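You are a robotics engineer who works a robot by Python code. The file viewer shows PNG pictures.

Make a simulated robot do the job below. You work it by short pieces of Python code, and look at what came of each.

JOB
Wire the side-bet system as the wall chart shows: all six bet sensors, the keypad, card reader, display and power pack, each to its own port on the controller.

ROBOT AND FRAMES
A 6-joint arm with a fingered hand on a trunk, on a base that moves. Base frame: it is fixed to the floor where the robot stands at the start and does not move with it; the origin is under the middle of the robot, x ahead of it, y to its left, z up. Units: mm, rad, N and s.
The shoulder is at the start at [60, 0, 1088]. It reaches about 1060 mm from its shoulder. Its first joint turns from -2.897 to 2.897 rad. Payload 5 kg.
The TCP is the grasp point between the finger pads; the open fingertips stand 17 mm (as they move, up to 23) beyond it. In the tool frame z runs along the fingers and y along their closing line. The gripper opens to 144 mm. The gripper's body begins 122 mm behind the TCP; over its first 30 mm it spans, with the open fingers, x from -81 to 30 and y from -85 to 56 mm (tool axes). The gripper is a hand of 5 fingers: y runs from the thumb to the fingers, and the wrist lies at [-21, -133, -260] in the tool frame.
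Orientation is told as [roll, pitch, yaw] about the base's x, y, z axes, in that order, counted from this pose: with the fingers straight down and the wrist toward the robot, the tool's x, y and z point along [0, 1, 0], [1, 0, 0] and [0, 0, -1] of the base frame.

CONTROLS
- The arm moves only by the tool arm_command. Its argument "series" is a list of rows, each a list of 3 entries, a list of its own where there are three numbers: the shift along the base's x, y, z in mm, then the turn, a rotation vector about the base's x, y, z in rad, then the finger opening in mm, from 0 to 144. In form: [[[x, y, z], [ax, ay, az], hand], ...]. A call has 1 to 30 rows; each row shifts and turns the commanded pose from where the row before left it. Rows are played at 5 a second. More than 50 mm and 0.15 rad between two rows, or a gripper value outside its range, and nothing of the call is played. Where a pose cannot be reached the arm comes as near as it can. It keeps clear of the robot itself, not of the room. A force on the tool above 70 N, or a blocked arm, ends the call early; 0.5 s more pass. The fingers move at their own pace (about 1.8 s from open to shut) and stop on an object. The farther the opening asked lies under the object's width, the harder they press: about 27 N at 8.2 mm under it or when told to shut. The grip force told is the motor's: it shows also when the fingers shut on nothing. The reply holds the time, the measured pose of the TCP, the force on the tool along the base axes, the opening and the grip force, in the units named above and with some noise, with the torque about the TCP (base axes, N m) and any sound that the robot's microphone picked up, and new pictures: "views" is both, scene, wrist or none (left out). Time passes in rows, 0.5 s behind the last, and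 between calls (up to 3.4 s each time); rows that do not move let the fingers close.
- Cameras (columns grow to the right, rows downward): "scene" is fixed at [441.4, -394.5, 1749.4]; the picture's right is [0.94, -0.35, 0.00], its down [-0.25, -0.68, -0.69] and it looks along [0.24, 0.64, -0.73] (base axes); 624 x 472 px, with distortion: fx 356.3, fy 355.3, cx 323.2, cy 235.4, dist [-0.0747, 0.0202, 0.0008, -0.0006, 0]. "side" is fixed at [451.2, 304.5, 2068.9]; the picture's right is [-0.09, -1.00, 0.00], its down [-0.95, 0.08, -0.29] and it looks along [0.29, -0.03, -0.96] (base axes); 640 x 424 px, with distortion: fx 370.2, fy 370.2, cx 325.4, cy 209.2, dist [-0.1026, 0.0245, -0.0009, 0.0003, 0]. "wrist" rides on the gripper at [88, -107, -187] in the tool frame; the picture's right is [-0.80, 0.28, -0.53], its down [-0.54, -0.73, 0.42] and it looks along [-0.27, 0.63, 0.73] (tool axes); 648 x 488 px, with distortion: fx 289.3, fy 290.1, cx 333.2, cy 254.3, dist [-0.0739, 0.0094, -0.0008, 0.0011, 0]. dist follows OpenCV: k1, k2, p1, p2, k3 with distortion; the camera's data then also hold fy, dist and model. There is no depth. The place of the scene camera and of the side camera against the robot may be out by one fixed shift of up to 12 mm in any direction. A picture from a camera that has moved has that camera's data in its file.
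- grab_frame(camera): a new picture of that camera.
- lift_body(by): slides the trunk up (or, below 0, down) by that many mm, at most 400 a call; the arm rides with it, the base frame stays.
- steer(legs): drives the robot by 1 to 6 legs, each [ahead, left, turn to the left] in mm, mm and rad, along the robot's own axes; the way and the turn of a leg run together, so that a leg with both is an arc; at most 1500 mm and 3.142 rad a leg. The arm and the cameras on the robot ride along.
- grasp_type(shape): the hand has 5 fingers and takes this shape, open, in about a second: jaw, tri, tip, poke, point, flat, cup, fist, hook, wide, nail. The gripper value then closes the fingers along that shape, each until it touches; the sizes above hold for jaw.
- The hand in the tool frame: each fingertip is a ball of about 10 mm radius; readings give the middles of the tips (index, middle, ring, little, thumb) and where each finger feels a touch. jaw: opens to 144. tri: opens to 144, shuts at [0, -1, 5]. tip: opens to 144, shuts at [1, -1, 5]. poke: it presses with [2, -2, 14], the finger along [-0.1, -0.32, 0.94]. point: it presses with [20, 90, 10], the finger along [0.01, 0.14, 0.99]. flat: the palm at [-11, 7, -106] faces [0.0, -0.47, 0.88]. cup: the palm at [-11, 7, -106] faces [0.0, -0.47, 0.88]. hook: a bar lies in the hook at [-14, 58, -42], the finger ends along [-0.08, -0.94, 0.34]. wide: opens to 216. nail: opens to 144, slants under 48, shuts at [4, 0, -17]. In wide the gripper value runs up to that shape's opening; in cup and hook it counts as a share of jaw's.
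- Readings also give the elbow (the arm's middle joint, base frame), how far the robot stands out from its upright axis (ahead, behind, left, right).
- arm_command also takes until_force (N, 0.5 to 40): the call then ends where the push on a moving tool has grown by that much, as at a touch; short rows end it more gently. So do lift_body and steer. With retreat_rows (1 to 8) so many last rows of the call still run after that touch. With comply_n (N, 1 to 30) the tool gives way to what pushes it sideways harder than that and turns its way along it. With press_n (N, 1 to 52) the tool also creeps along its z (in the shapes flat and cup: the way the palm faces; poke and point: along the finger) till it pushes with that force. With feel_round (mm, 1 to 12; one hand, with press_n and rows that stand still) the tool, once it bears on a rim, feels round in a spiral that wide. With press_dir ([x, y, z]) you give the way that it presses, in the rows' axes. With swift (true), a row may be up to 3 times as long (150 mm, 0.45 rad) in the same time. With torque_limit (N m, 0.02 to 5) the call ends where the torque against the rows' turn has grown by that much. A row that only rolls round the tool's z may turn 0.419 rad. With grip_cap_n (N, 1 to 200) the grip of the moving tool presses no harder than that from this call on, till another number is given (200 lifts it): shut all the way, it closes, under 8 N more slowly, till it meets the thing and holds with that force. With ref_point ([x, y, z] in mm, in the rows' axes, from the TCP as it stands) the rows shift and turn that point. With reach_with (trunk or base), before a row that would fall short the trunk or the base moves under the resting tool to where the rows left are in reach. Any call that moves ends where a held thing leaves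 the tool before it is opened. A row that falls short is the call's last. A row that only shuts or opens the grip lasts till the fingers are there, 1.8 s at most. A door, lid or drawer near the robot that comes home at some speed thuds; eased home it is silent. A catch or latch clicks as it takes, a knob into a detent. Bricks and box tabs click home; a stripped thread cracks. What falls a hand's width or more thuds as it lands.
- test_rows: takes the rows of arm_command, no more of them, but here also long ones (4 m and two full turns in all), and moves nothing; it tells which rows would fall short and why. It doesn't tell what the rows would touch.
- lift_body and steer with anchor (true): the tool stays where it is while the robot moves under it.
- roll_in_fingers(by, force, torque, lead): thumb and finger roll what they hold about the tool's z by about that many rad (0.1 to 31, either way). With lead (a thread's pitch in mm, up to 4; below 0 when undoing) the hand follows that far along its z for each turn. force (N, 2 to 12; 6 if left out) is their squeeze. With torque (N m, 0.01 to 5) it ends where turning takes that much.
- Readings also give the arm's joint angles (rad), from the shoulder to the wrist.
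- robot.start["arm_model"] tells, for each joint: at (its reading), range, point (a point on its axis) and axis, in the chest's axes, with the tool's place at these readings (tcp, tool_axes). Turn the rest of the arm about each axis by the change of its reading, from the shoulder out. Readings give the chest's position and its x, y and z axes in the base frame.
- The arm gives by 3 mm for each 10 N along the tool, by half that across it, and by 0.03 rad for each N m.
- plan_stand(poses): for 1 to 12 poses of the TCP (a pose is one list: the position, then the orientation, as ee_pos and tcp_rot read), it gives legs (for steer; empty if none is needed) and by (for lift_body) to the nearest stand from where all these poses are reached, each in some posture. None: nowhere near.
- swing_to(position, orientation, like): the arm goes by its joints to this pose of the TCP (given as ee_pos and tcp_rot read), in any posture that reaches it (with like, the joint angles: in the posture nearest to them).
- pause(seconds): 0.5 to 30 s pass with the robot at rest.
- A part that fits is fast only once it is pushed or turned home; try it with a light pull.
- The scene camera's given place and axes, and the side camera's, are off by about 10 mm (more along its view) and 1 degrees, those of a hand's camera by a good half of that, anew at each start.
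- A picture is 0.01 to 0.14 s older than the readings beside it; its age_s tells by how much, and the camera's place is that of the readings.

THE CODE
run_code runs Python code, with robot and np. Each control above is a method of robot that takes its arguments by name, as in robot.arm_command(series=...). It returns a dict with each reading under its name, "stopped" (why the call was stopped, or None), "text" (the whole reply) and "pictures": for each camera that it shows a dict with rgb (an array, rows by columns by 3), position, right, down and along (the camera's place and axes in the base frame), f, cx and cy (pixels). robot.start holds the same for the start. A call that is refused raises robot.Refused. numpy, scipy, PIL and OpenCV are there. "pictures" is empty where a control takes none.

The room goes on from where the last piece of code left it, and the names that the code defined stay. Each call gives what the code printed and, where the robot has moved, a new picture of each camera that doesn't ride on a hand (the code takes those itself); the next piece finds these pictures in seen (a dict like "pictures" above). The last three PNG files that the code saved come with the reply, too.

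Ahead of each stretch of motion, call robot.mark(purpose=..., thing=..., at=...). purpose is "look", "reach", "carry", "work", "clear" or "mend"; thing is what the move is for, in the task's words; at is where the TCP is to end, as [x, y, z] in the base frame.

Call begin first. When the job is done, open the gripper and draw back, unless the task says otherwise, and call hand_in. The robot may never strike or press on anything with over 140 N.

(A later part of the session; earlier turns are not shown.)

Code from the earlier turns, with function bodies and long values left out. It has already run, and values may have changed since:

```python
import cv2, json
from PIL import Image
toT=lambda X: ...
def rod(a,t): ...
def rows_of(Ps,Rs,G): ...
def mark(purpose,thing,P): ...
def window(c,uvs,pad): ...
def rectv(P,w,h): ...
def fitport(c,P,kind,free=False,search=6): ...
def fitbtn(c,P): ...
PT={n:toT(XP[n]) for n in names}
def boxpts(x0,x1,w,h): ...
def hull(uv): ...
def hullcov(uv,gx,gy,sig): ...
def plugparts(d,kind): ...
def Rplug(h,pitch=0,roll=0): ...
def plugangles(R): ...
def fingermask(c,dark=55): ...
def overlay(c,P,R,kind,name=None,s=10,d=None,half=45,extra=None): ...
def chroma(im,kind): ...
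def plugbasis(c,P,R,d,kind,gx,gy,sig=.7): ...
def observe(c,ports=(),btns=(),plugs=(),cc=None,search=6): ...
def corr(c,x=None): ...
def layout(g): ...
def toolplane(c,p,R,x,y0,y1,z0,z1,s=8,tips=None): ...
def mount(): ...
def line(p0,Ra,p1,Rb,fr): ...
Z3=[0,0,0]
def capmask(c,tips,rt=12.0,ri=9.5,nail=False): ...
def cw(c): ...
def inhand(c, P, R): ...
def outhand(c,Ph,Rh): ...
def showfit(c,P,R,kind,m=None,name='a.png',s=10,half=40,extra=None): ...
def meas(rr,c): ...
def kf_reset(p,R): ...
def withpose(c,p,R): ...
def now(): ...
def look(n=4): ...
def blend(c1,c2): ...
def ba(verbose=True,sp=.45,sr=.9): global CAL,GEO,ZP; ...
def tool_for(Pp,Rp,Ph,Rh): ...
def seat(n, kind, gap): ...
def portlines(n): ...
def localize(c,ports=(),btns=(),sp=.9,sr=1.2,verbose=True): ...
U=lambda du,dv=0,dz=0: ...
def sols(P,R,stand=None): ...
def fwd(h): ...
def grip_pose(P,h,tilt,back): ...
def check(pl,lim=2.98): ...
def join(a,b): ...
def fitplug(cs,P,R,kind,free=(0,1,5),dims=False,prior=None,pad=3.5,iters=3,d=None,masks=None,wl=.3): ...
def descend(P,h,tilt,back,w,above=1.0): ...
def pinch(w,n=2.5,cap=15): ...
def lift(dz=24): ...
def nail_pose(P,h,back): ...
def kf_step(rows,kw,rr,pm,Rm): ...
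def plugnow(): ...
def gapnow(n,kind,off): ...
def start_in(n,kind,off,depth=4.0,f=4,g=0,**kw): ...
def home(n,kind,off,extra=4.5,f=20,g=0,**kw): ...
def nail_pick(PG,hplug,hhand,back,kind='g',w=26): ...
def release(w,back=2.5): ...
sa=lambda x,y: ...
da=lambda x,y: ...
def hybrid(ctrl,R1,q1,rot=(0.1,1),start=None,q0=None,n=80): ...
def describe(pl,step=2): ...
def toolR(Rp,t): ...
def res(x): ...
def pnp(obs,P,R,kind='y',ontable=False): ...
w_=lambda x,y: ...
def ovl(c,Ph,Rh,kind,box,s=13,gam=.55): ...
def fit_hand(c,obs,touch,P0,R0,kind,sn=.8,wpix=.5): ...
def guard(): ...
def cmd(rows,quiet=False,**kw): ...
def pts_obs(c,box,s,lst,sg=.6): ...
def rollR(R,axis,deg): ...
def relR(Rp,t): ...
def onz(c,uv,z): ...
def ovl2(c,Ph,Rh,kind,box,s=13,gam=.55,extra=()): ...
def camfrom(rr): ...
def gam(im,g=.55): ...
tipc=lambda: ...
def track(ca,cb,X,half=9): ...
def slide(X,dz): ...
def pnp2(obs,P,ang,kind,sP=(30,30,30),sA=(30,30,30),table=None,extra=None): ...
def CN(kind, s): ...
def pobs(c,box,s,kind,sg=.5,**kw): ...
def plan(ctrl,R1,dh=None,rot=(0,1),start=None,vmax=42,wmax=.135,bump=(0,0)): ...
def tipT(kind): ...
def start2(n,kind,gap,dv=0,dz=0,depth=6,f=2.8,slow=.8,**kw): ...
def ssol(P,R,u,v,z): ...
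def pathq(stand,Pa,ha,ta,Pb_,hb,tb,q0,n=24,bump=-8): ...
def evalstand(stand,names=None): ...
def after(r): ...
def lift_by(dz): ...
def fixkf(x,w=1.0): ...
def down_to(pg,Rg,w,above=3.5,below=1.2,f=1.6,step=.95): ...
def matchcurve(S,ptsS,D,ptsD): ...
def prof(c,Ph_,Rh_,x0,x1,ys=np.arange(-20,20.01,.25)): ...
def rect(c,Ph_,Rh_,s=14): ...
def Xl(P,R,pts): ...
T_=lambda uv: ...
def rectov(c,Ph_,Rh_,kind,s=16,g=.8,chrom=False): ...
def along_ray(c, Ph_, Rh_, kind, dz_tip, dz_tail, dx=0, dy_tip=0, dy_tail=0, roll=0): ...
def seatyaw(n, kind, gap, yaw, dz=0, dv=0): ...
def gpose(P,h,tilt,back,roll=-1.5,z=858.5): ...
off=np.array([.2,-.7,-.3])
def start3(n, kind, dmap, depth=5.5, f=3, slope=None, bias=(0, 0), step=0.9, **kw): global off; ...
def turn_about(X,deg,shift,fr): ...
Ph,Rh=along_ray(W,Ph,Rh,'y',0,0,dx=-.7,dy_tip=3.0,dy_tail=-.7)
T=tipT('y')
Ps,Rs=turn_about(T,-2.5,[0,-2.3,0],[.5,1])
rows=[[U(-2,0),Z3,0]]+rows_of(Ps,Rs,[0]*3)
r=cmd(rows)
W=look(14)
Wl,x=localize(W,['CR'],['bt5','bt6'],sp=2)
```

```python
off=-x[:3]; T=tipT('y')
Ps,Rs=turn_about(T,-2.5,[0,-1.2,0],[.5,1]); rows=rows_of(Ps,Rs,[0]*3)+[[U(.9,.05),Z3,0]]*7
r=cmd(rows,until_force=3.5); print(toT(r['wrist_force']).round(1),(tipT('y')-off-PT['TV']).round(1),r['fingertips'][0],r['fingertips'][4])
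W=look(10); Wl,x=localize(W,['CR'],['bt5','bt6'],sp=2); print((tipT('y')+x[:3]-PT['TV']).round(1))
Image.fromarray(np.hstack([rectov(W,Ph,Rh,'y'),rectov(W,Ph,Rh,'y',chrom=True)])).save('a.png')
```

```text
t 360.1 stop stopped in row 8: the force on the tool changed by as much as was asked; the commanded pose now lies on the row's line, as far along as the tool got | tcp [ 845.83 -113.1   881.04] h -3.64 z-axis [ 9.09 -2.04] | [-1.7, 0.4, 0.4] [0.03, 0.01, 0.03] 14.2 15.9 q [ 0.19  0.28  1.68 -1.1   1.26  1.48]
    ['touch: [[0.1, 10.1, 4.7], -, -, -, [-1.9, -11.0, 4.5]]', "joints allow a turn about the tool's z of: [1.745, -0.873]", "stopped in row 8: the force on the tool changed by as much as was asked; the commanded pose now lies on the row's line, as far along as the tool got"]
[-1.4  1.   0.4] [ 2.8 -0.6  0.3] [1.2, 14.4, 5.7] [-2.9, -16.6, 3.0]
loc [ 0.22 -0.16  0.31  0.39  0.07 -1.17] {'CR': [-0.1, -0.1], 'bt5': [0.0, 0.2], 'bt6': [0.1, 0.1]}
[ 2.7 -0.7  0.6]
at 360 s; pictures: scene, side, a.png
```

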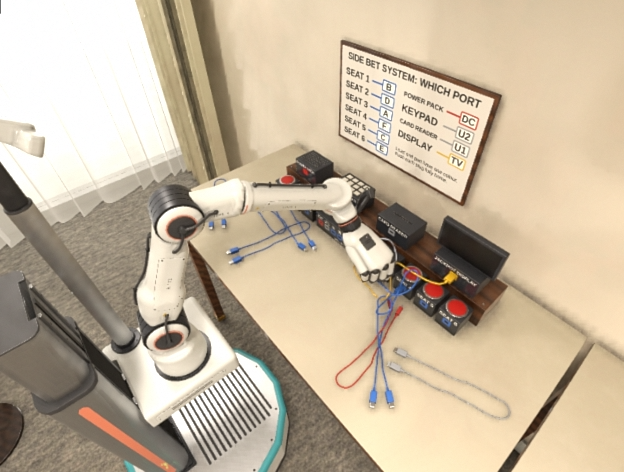

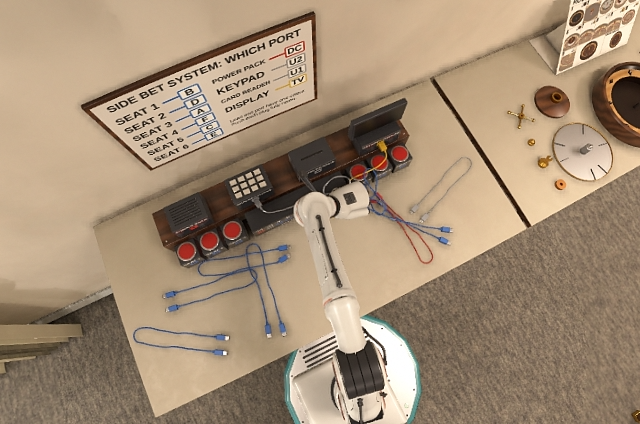

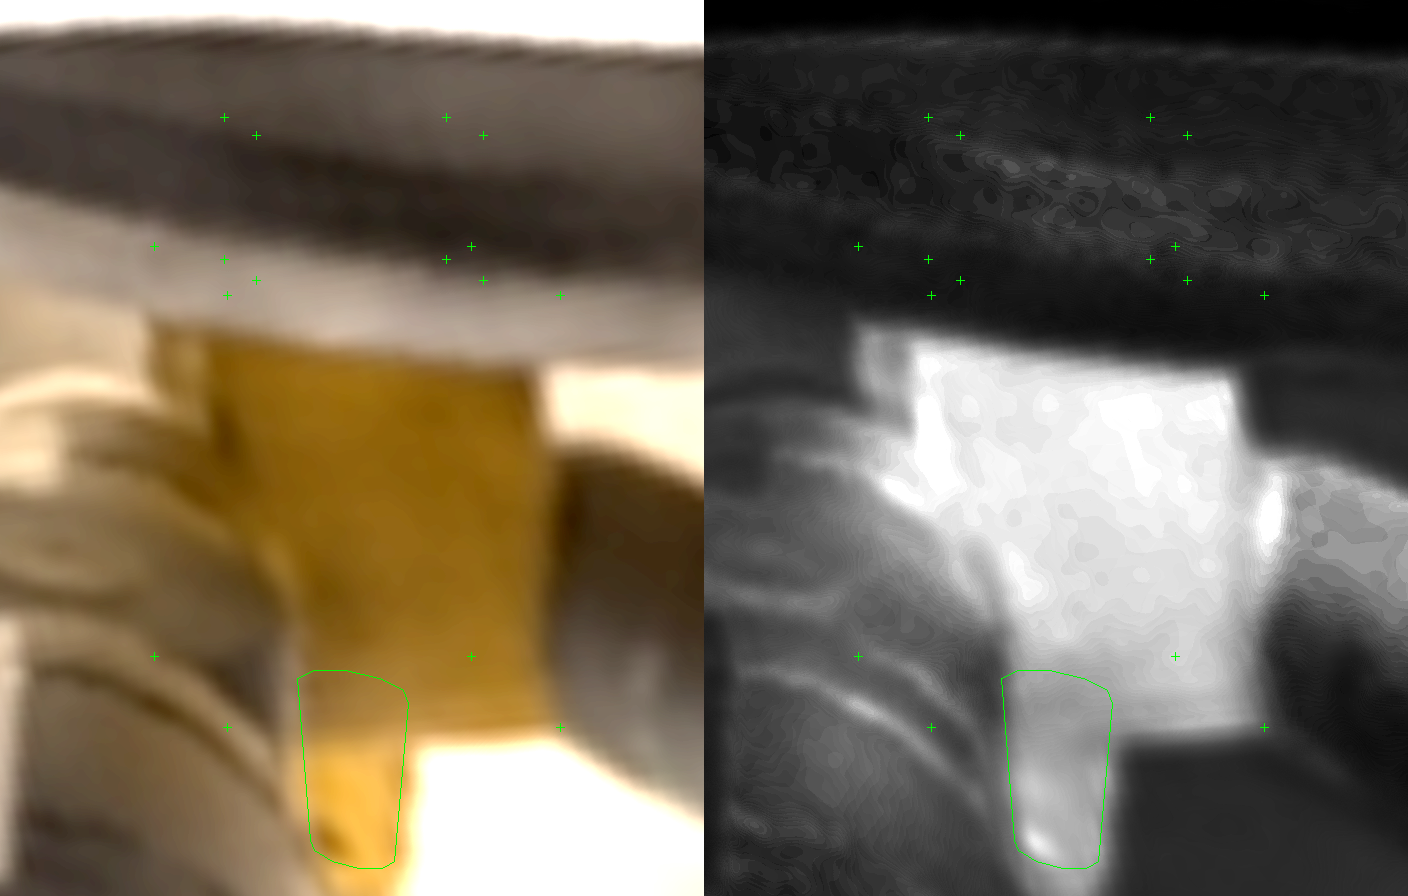

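```python
Ph,Rh=along_ray(W,Ph,Rh,'y',0,0,dx=-.4,dy_tip=1.3,dy_tail=-.4); Wa=W
print(tipT('y')+x[:3]-PT['TV'],plugangles(plugnow()[1]))
r=cmd([[U(-.3,1.1),Z3,0],[U(0,1.2),Z3,0]]); print(toT(r['wrist_force']).round(1),r['fingertips'][0],r['fingertips'][4])
W=look(14); Wl,x=localize(W,['CR'],['bt5','bt6'],sp=2); print((tipT('y')+x[:3]-PT['TV']).round(1))
Image.fromarray(np.hstack([rectov(Wa,Ph,Rh,'y',chrom=True),rectov(W,Ph,Rh,'y',chrom=True)])).save('a.png')
Image.fromarray(cv2.resize(gam(W['rgb'][270:400,240:390],.6),None,fx=8,fy=8,interpolation=cv2.INTER_CUBIC)).save('c.png')
```

```text
[2.11 0.49 0.56] [ 9.86 -0.08 -0.04]
t 360.6 stop None | tcp [ 846.08 -110.77  881.1 ] h -3.66 z-axis [ 9.08 -2.03] | [-0.9, -2.2, -0.2] [-0.04, -0.01, -0.02] 14.2 16.1 q [ 0.19  0.27  1.68 -1.1   1.26  1.49]
    ['touch: [[0.9, 10.0, 4.2], -, -, -, [0.0, -11.9, 2.9]]', "joints allow a turn about the tool's z of: [1.745, -0.873]"]
[-1.6 -1.7 -0.2] [2.2, 16.5, 4.7] [-2.5, -16.1, 2.0]
loc [-0.75 -0.16  0.64  0.34  0.06 -0.95] {'CR': [-0.1, -0.1], 'bt5': [0.1, 0.1], 'bt6': [0.2, 0.1]}
[1.7 2.3 0.7]
at 361 s; pictures: scene, side, a.png, c.png
```

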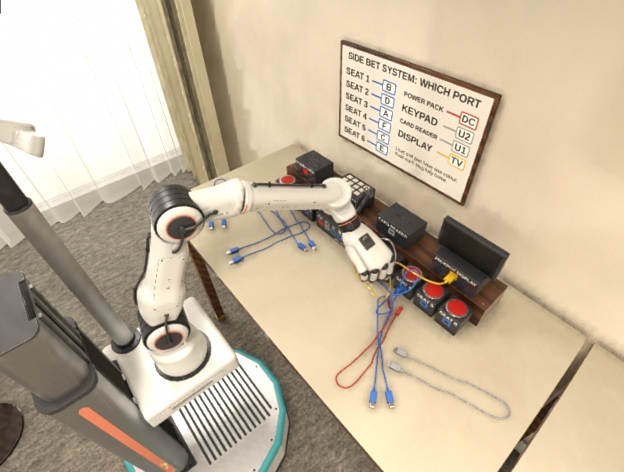

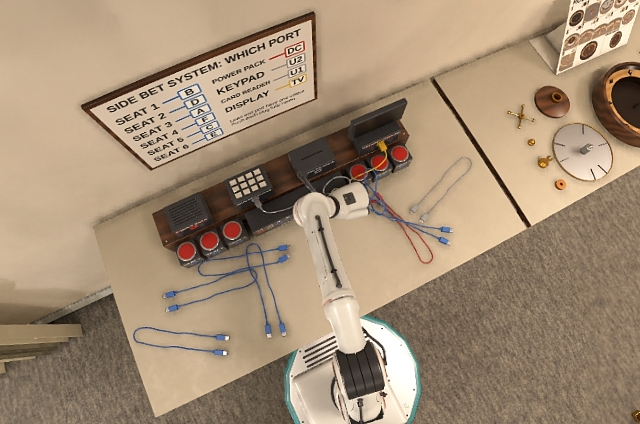

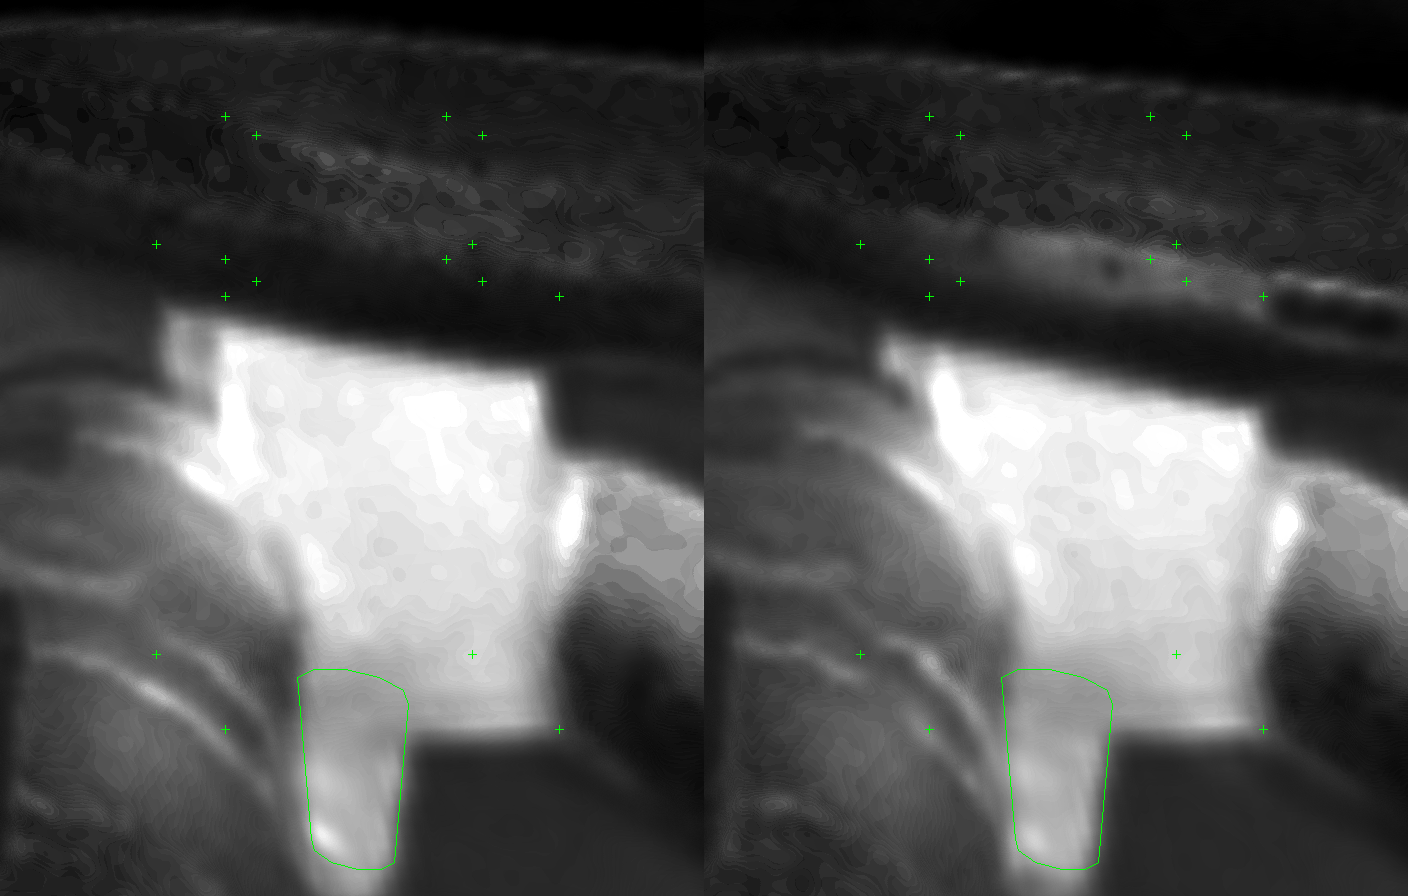

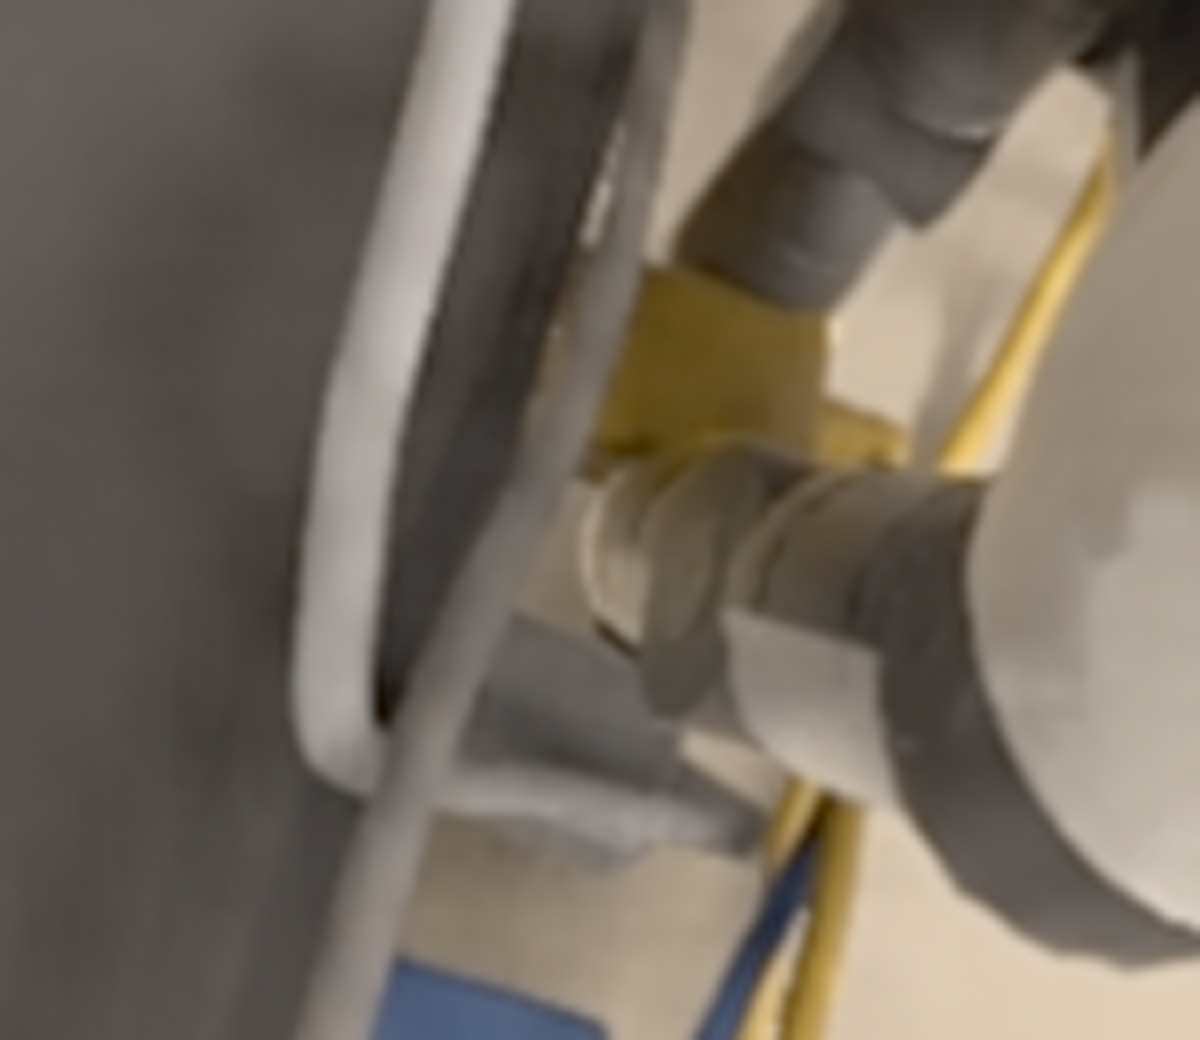

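```python
Ph,Rh=along_ray(W,Ph,Rh,'y',0,0,dy_tip=-1.5,dy_tail=0); off=-np.array([-.2,-.1,.4])
r=cmd([[U(1.1,.12,-.06),Z3,0]]*7,until_force=7); print(toT(r['wrist_force']).round(1),r['fingertips'][0],r['fingertips'][4])
W=look(14); Wl,x=localize(W,['CR'],['bt5','bt6'],sp=2); print((tipT('y')+x[:3]-PT['TV']).round(1))
Image.fromarray(np.hstack([rectov(W,Ph,Rh,'y'),rectov(W,Ph,Rh,'y',chrom=True)])).save('a.png')
Image.fromarray(cv2.resize(gam(W['rgb'][270:400,240:390],.6),None,fx=8,fy=8,interpolation=cv2.INTER_CUBIC)).save('c.png')
```

```text
t 362.6 stop stopped in row 7: the force on the tool changed by as much as was asked; the commanded pose now lies on the row's line, as far along as the tool got | tcp [ 849.22 -110.69  880.83] h -3.72 z-axis [ 9.02 -2.03] | [-2.4, -3.6, 0.6] [0.0, 0.03, -0.01] 14.4 15.7 q [ 0.18  0.29  1.66 -1.1   1.28  1.48]
    ['touch: [[-0.4, 10.1, 4.8], -, -, -, [-1.5, -10.6, 3.6]]', "joints allow a turn about the tool's z of: [1.745, -0.873]", "stopped in row 7: the force on the tool changed by as much as was asked; the commanded pose now lies on the row's line, as far along as the tool got"]
[-3.5 -2.5  0.6] [1.6, 15.6, 5.6] [-3.6, -16.3, 2.2]
loc [-0.13 -0.21  0.24  0.05  0.01 -0.15] {'CR': [-0.0, -0.0], 'bt5': [0.6, 0.6], 'bt6': [0.7, 0.6]}
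[5.1 0.4 0.1]
at 363 s; pictures: scene, side, a.png, c.png
```

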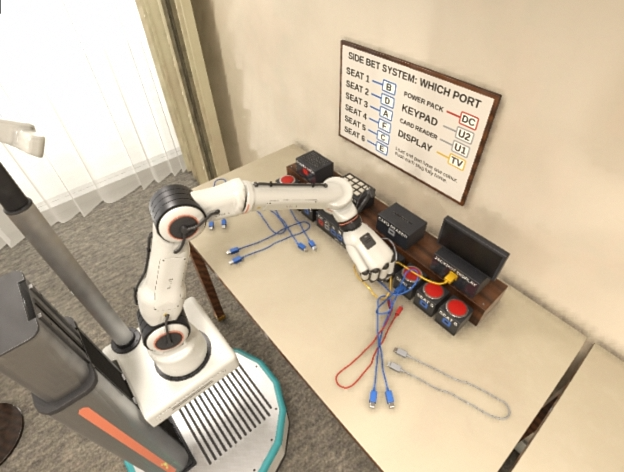

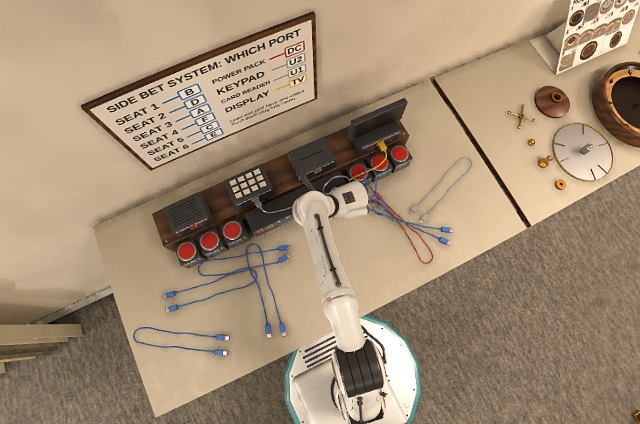

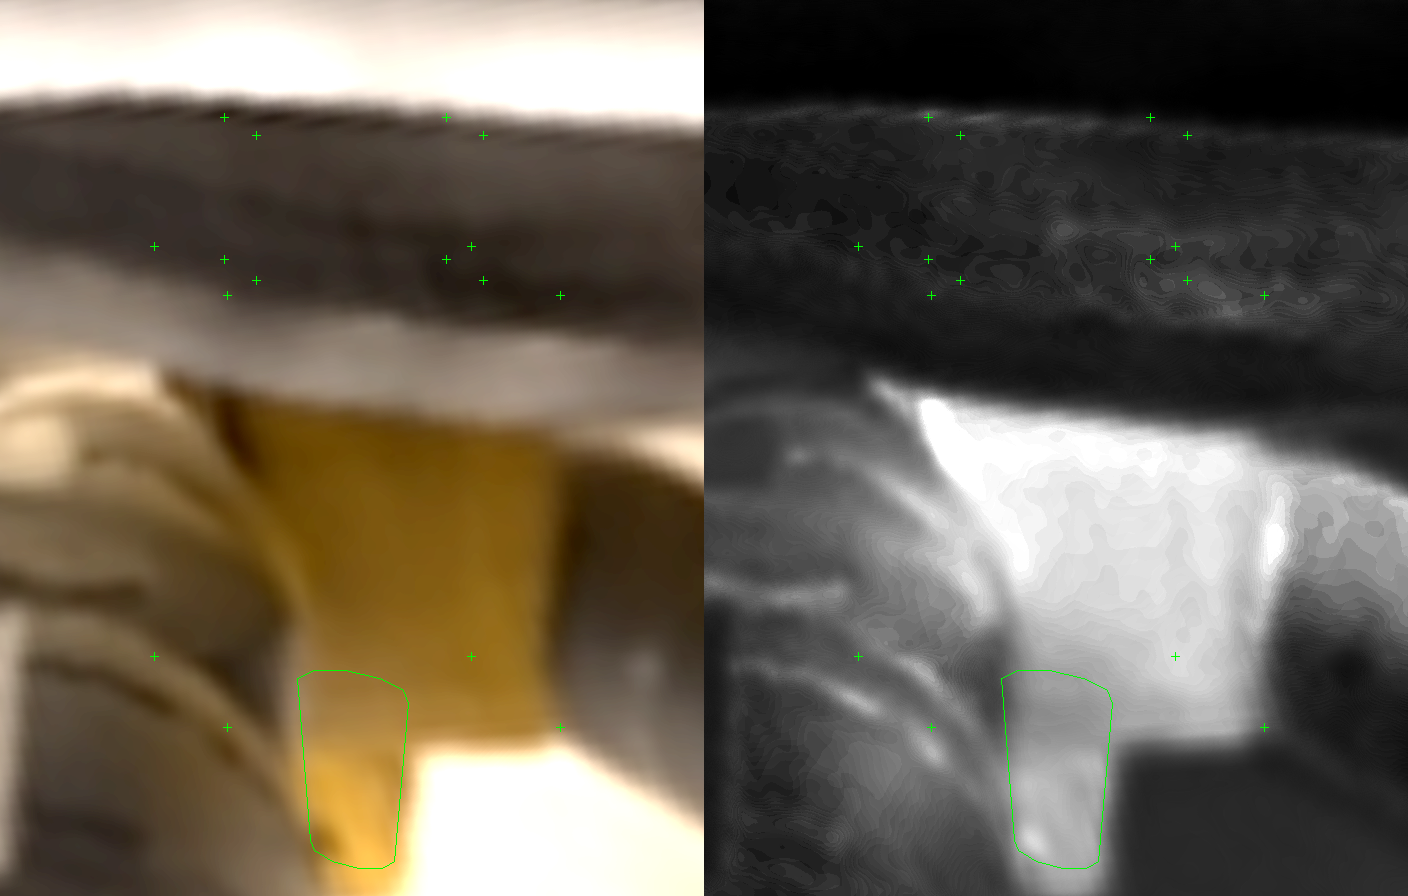

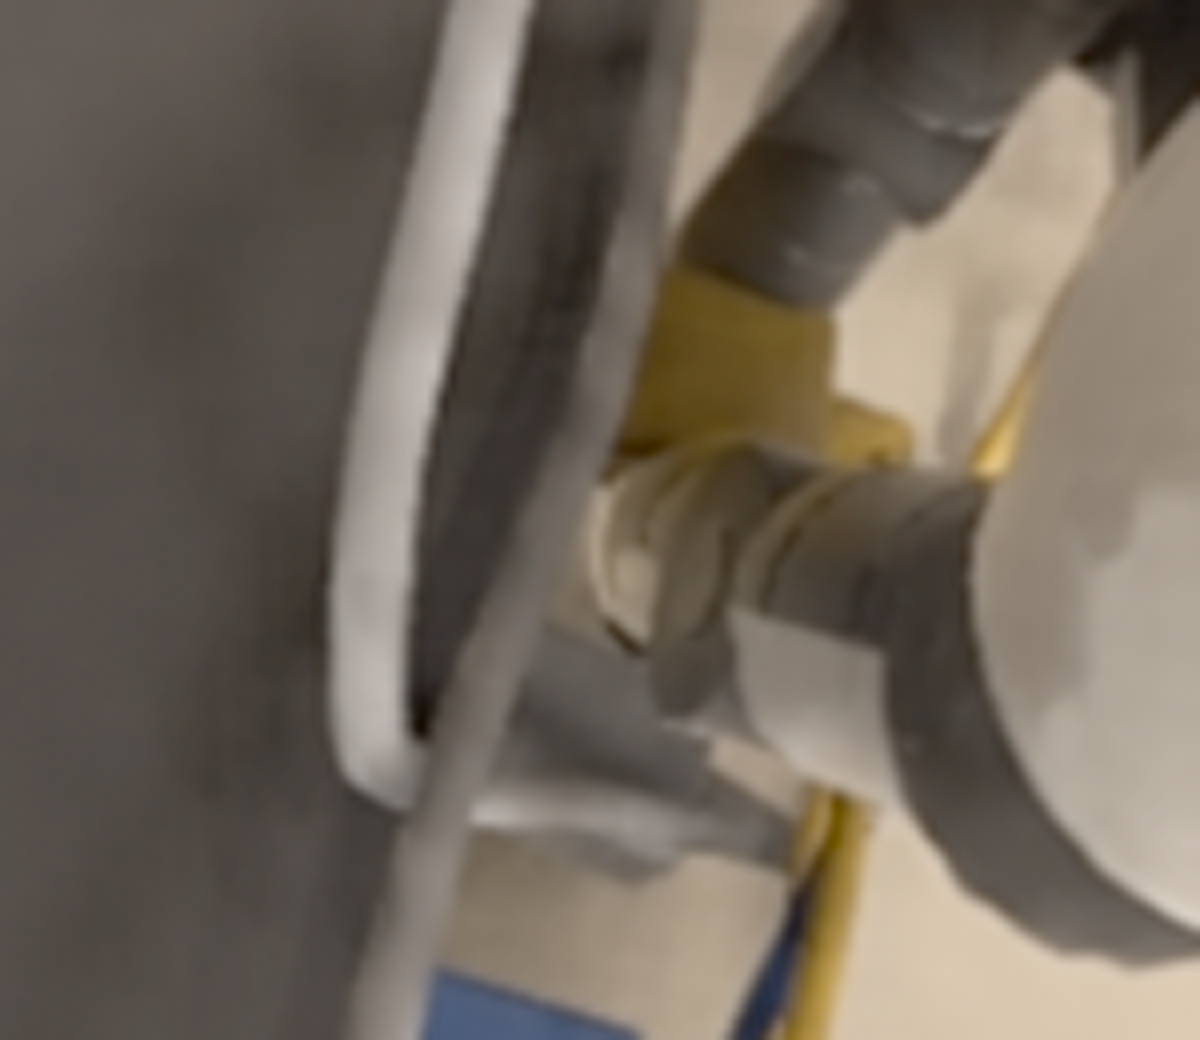

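```python
r=cmd([[U(1.3,.1,0),Z3,0]]*7,until_force=13); print(toT(r['wrist_force']).round(1),r['fingertips'][0],r['fingertips'][4])
W=look(10); Wl,x=localize(W,['CR'],['bt5','bt6'],sp=2); print((tipT('y')+x[:3]-PT['TV']).round(1))
Image.fromarray(np.hstack([rectov(W,Ph,Rh,'y'),rectov(W,Ph,Rh,'y',chrom=True)])).save('a.png')
Image.fromarray(cv2.resize(gam(W['rgb'][270:400,240:390],.6),None,fx=8,fy=8,interpolation=cv2.INTER_CUBIC)).save('c.png')
```

```text
t 364.2 stop None | tcp [ 858.01 -109.98  880.63] h -3.71 z-axis [ 9.03 -2.01] | [-11.7, -4.8, -0.3] [0.01, 0.04, -0.06] 13.9 16.3 q [ 0.18  0.3   1.65 -1.1   1.27  1.48]
    ['touch: [[1.5, 12.0, 5.2], -, -, -, [-4.9, -8.7, 3.4]]', "joints allow a turn about the tool's z of: [1.571, -0.873]"]
[-12.6  -0.3  -0.3] [1.1, 15.3, 4.5] [-5.4, -13.5, 3.2]
loc [-1.09 -0.64  0.35  0.03 -0.02 -0.1 ] {'CR': [0.0, -0.0], 'bt5': [0.6, 0.3], 'bt6': [0.5, 0.2]}
[11.2  1.4 -0.4]
at 364 s; pictures: scene, side, a.png, c.png
```

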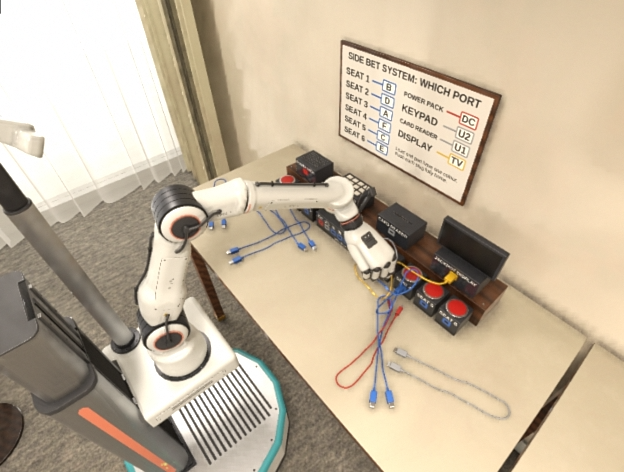

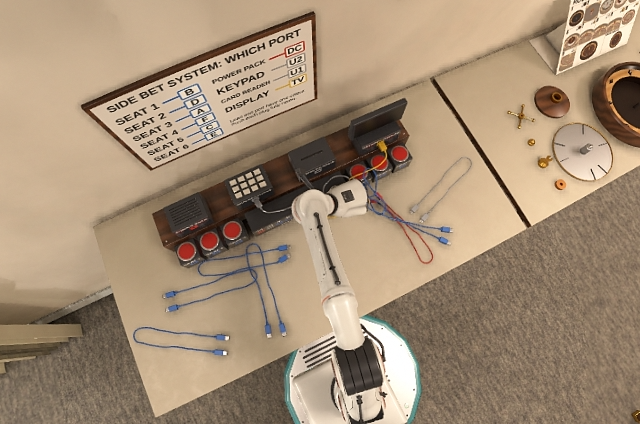

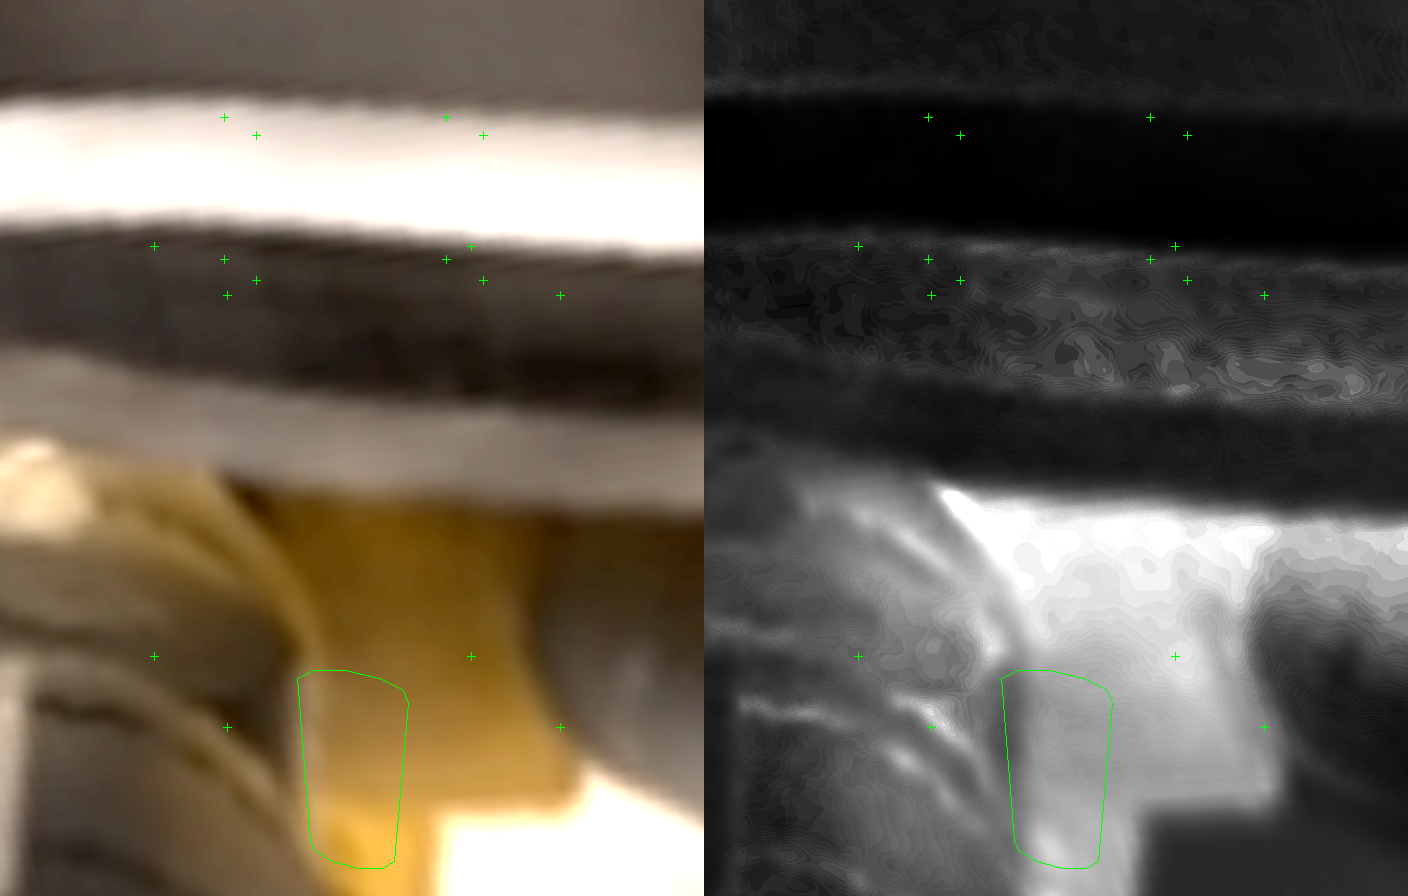

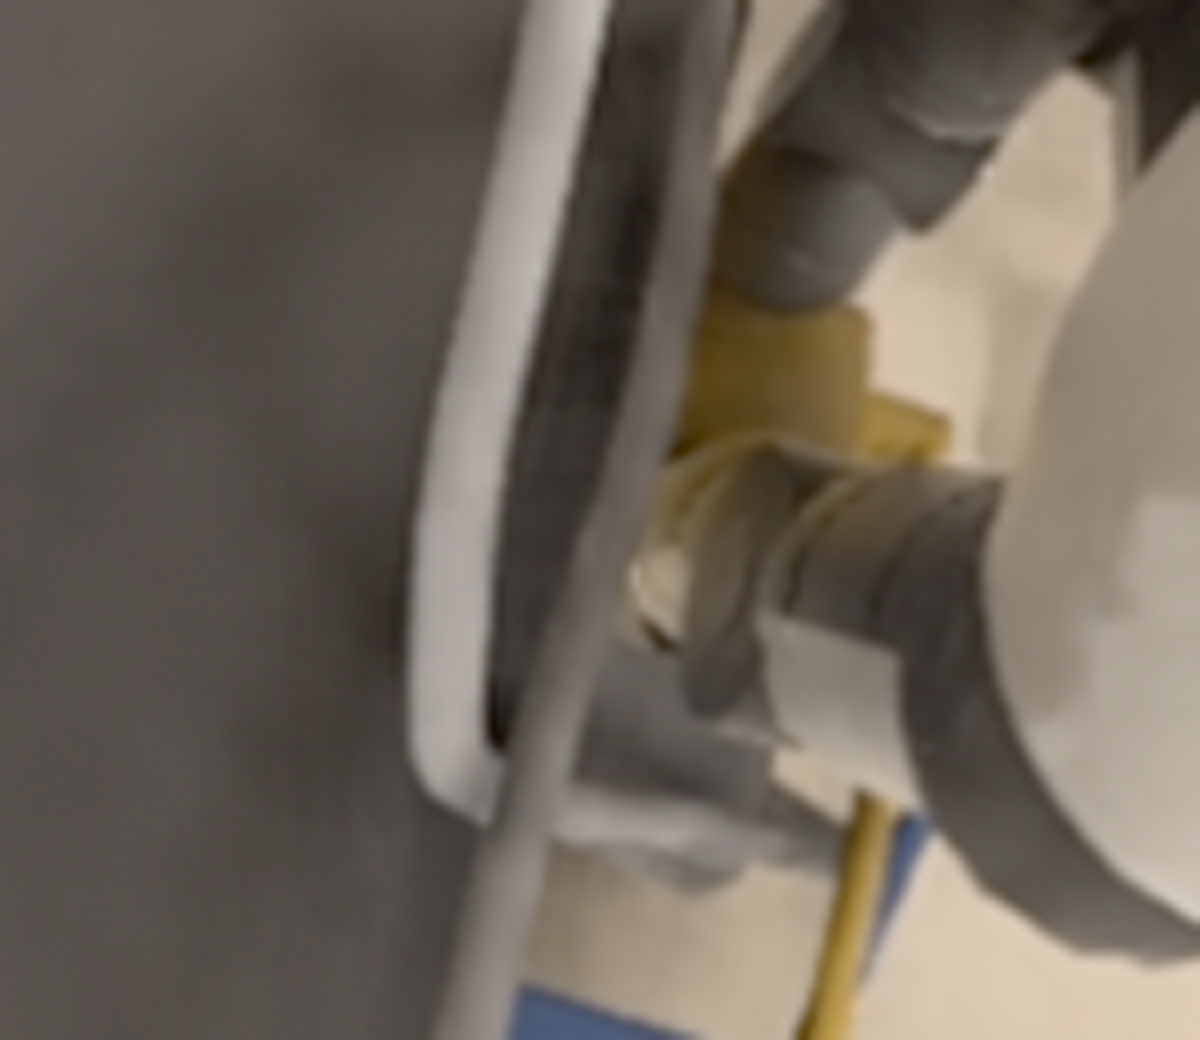

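```python
r=cmd([[U(0,1.0,0),Z3,0],[U(.2,1.0,0),Z3,0],[U(.5,.9,0),Z3,0],[U(.8,.6,0),Z3,0],[U(.8,.3,0),Z3,0]],until_force=9); print(toT(r['wrist_force']).round(1),r['fingertips'][0],r['fingertips'][4])
W=look(10); Wl,x=localize(W,['CR'],['bt5','bt6'],sp=2); print((tipT('y')+x[:3]-PT['TV']).round(1))
Image.fromarray(np.hstack([rectov(W,Ph,Rh,'y'),rectov(W,Ph,Rh,'y',chrom=True)])).save('a.png')
Image.fromarray(cv2.resize(gam(W['rgb'][270:400,240:390],.6),None,fx=8,fy=8,interpolation=cv2.INTER_CUBIC)).save('c.png')
```

```text
t 365.8 stop None | tcp [ 859.62 -106.45  880.6 ] h -3.72 z-axis [ 9.03 -2.01] | [-10.8, -10.1, 0.4] [-0.04, 0.08, -0.09] 13.8 15.9 q [ 0.18  0.3   1.64 -1.1   1.28  1.48]
    ['touch: [[0.7, 13.2, 4.7], -, -, -, [-4.8, -8.7, 1.9]]', "joints allow a turn about the tool's z of: [1.571, -0.873]"]
[-13.7  -5.6   0.4] [0.8, 16.0, 5.5] [-5.9, -13.2, 2.8]
loc [-0.45 -0.5   0.33  0.02 -0.01 -0.08] {'CR': [-0.0, -0.0], 'bt5': [0.4, 0.3], 'bt6': [0.3, 0.2]}
[12.6  3.5  0.1]
at 366 s; pictures: scene, side, a.png, c.png
```

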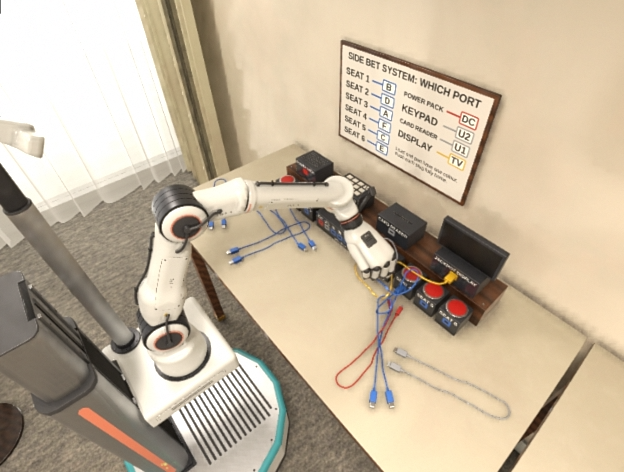

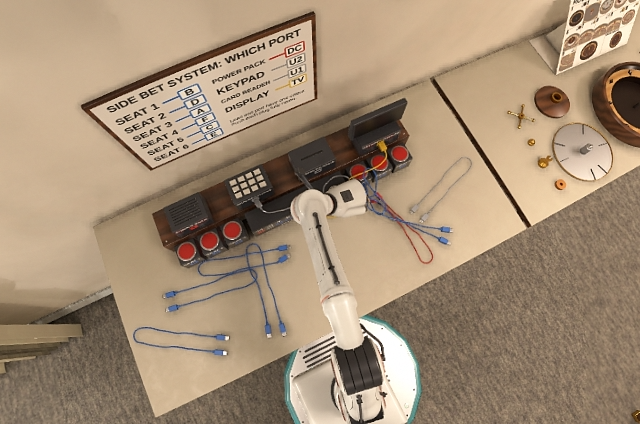

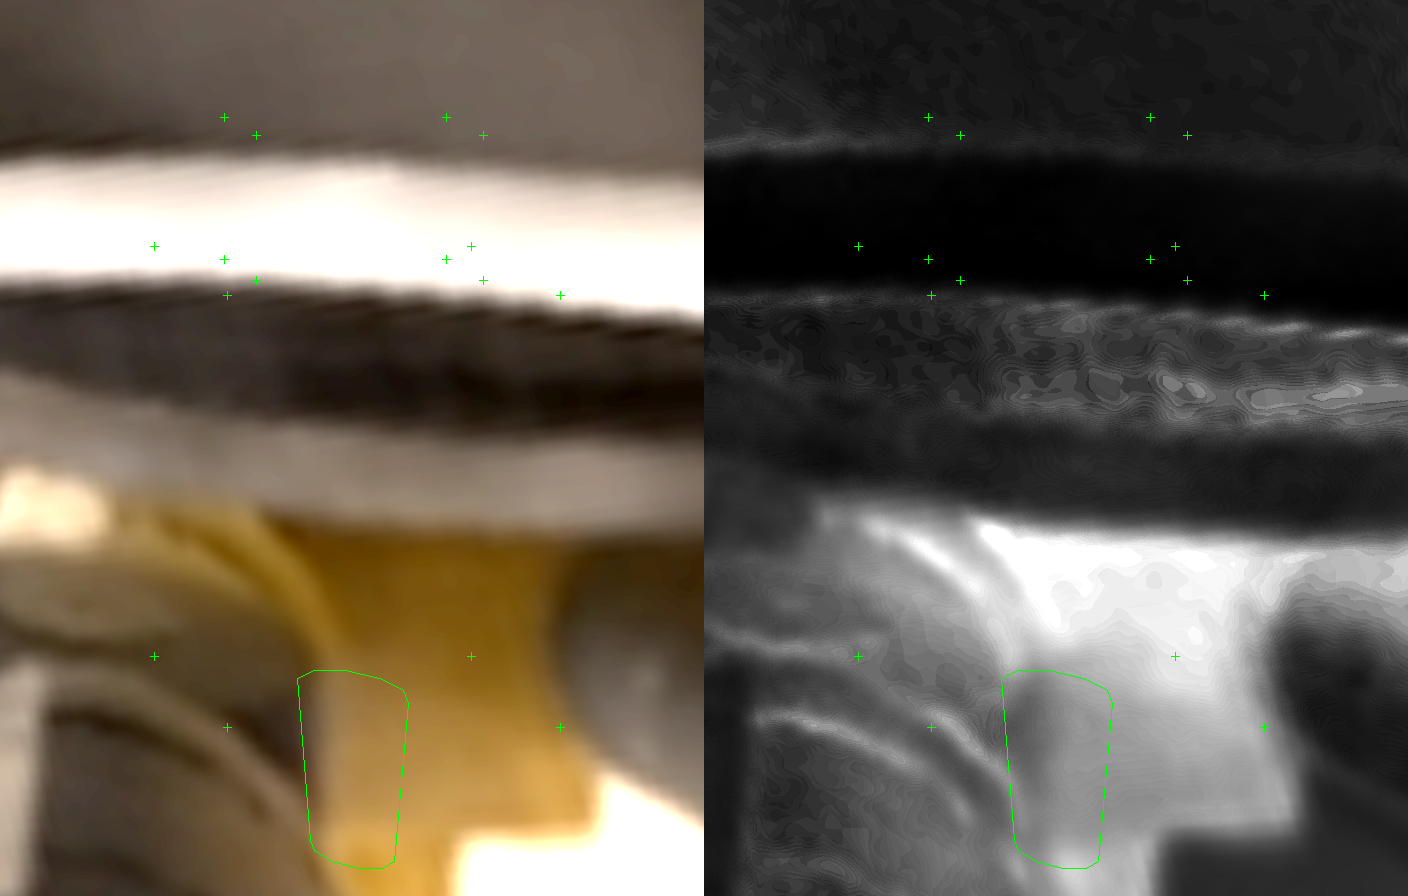

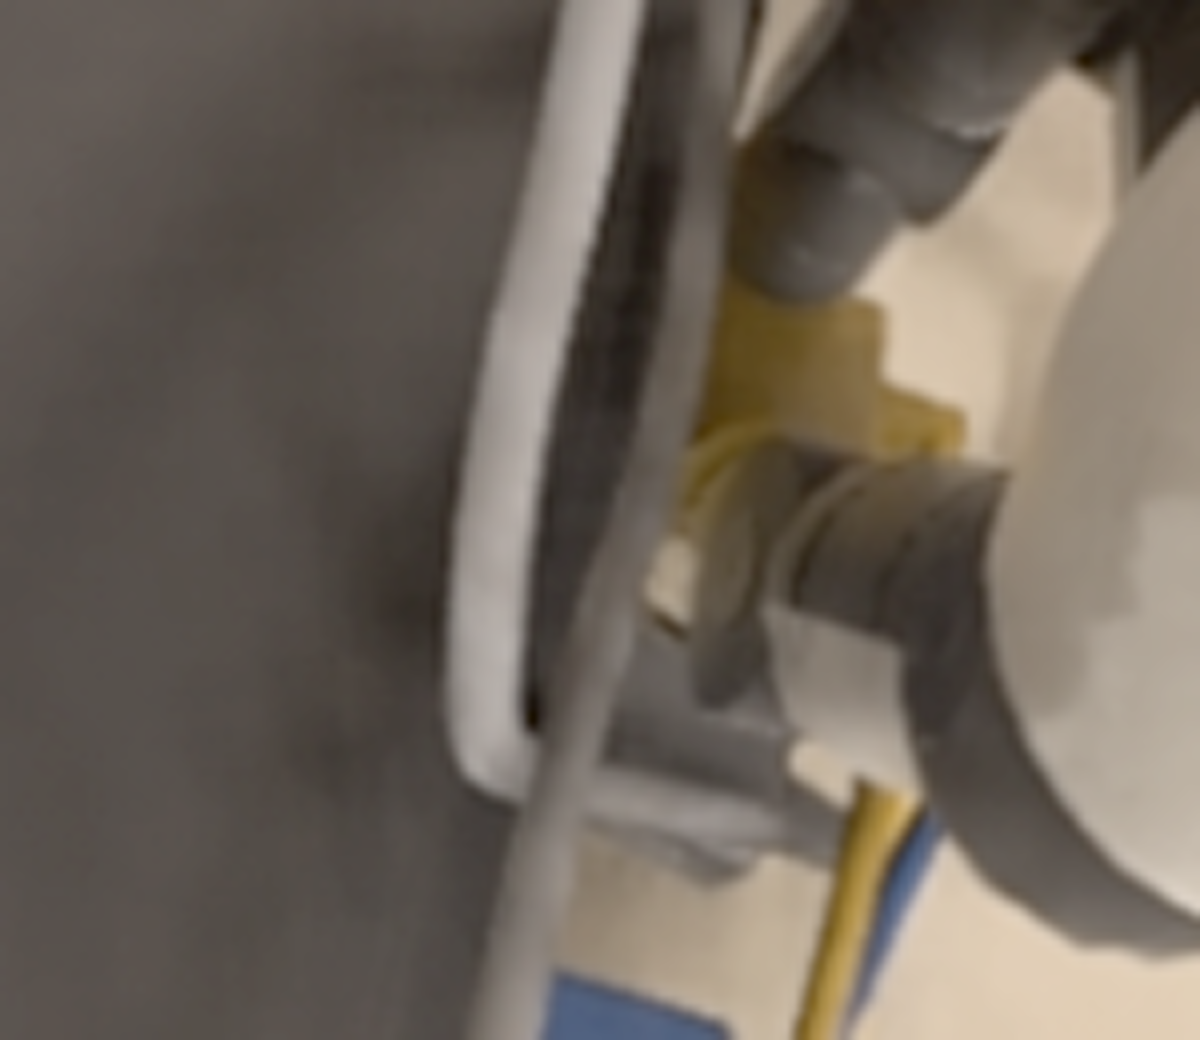

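```python
p,R=now(); Z_=lambda a: rod(np.array([0,0,1.]),np.radians(a))
Ps=np.array([p,p+[-3,-2.5,0],p+[-6,-4.5,0],p+[-7,-5.5,0],p+[-14,-7,0],p+[-22,-8,.5],[830.5,-114.6,881.5]]); Rs=[R,R,R,R,Z_(2)@R,Z_(5)@R,Z_(8)@R]
mark('mend','display lead plug, half in port TV: regrip at its tail',Ps[-1])
rows=rows_of(Ps,Rs,[0,0,21,21,21,21,21]); r=cmd(rows); print(toT(r['wrist_force']).round(1),r['fingertips'][0],r['fingertips'][4])
W=look(14); Wl,x=localize(W,['CR'],['bt5','bt6'],sp=2)
def wov(c,P,R,kind,box,s=8,g=.6,extra=()):
    a,b=inhand(c,P,R); return ovl2(c,a,b,kind,box,s,g,extra)
Image.fromarray(wov(Wl,seatyaw('TV','y',-6.5,8),Rplug(8),'y',(240,270,390,400))).save('c.png')
```

```text
t 368.3 stop None | tcp [ 831.38 -114.6   881.58] h 4.31 z-axis [ 9.26 -0.75] | [0.9, -0.4, 0.0] [0.03, 0.01, 0.03] 19.3 0.1 q [ 0.22  0.19  1.79 -1.06  1.1   1.42]
    ["joints allow a turn about the tool's z of: [2.793, -0.698]"]
[ 0.7 -0.7  0. ] [0.8, 20.4, 6.7] [0.1, -21.8, 3.8]
loc [-0.04 -0.24  0.43 -0.01 -0.01 -0.02] {'CR': [-0.0, -0.0], 'bt5': [0.4, 0.1], 'bt6': [0.0, -0.2]}
at 368 s; pictures: scene, side, c.png
```

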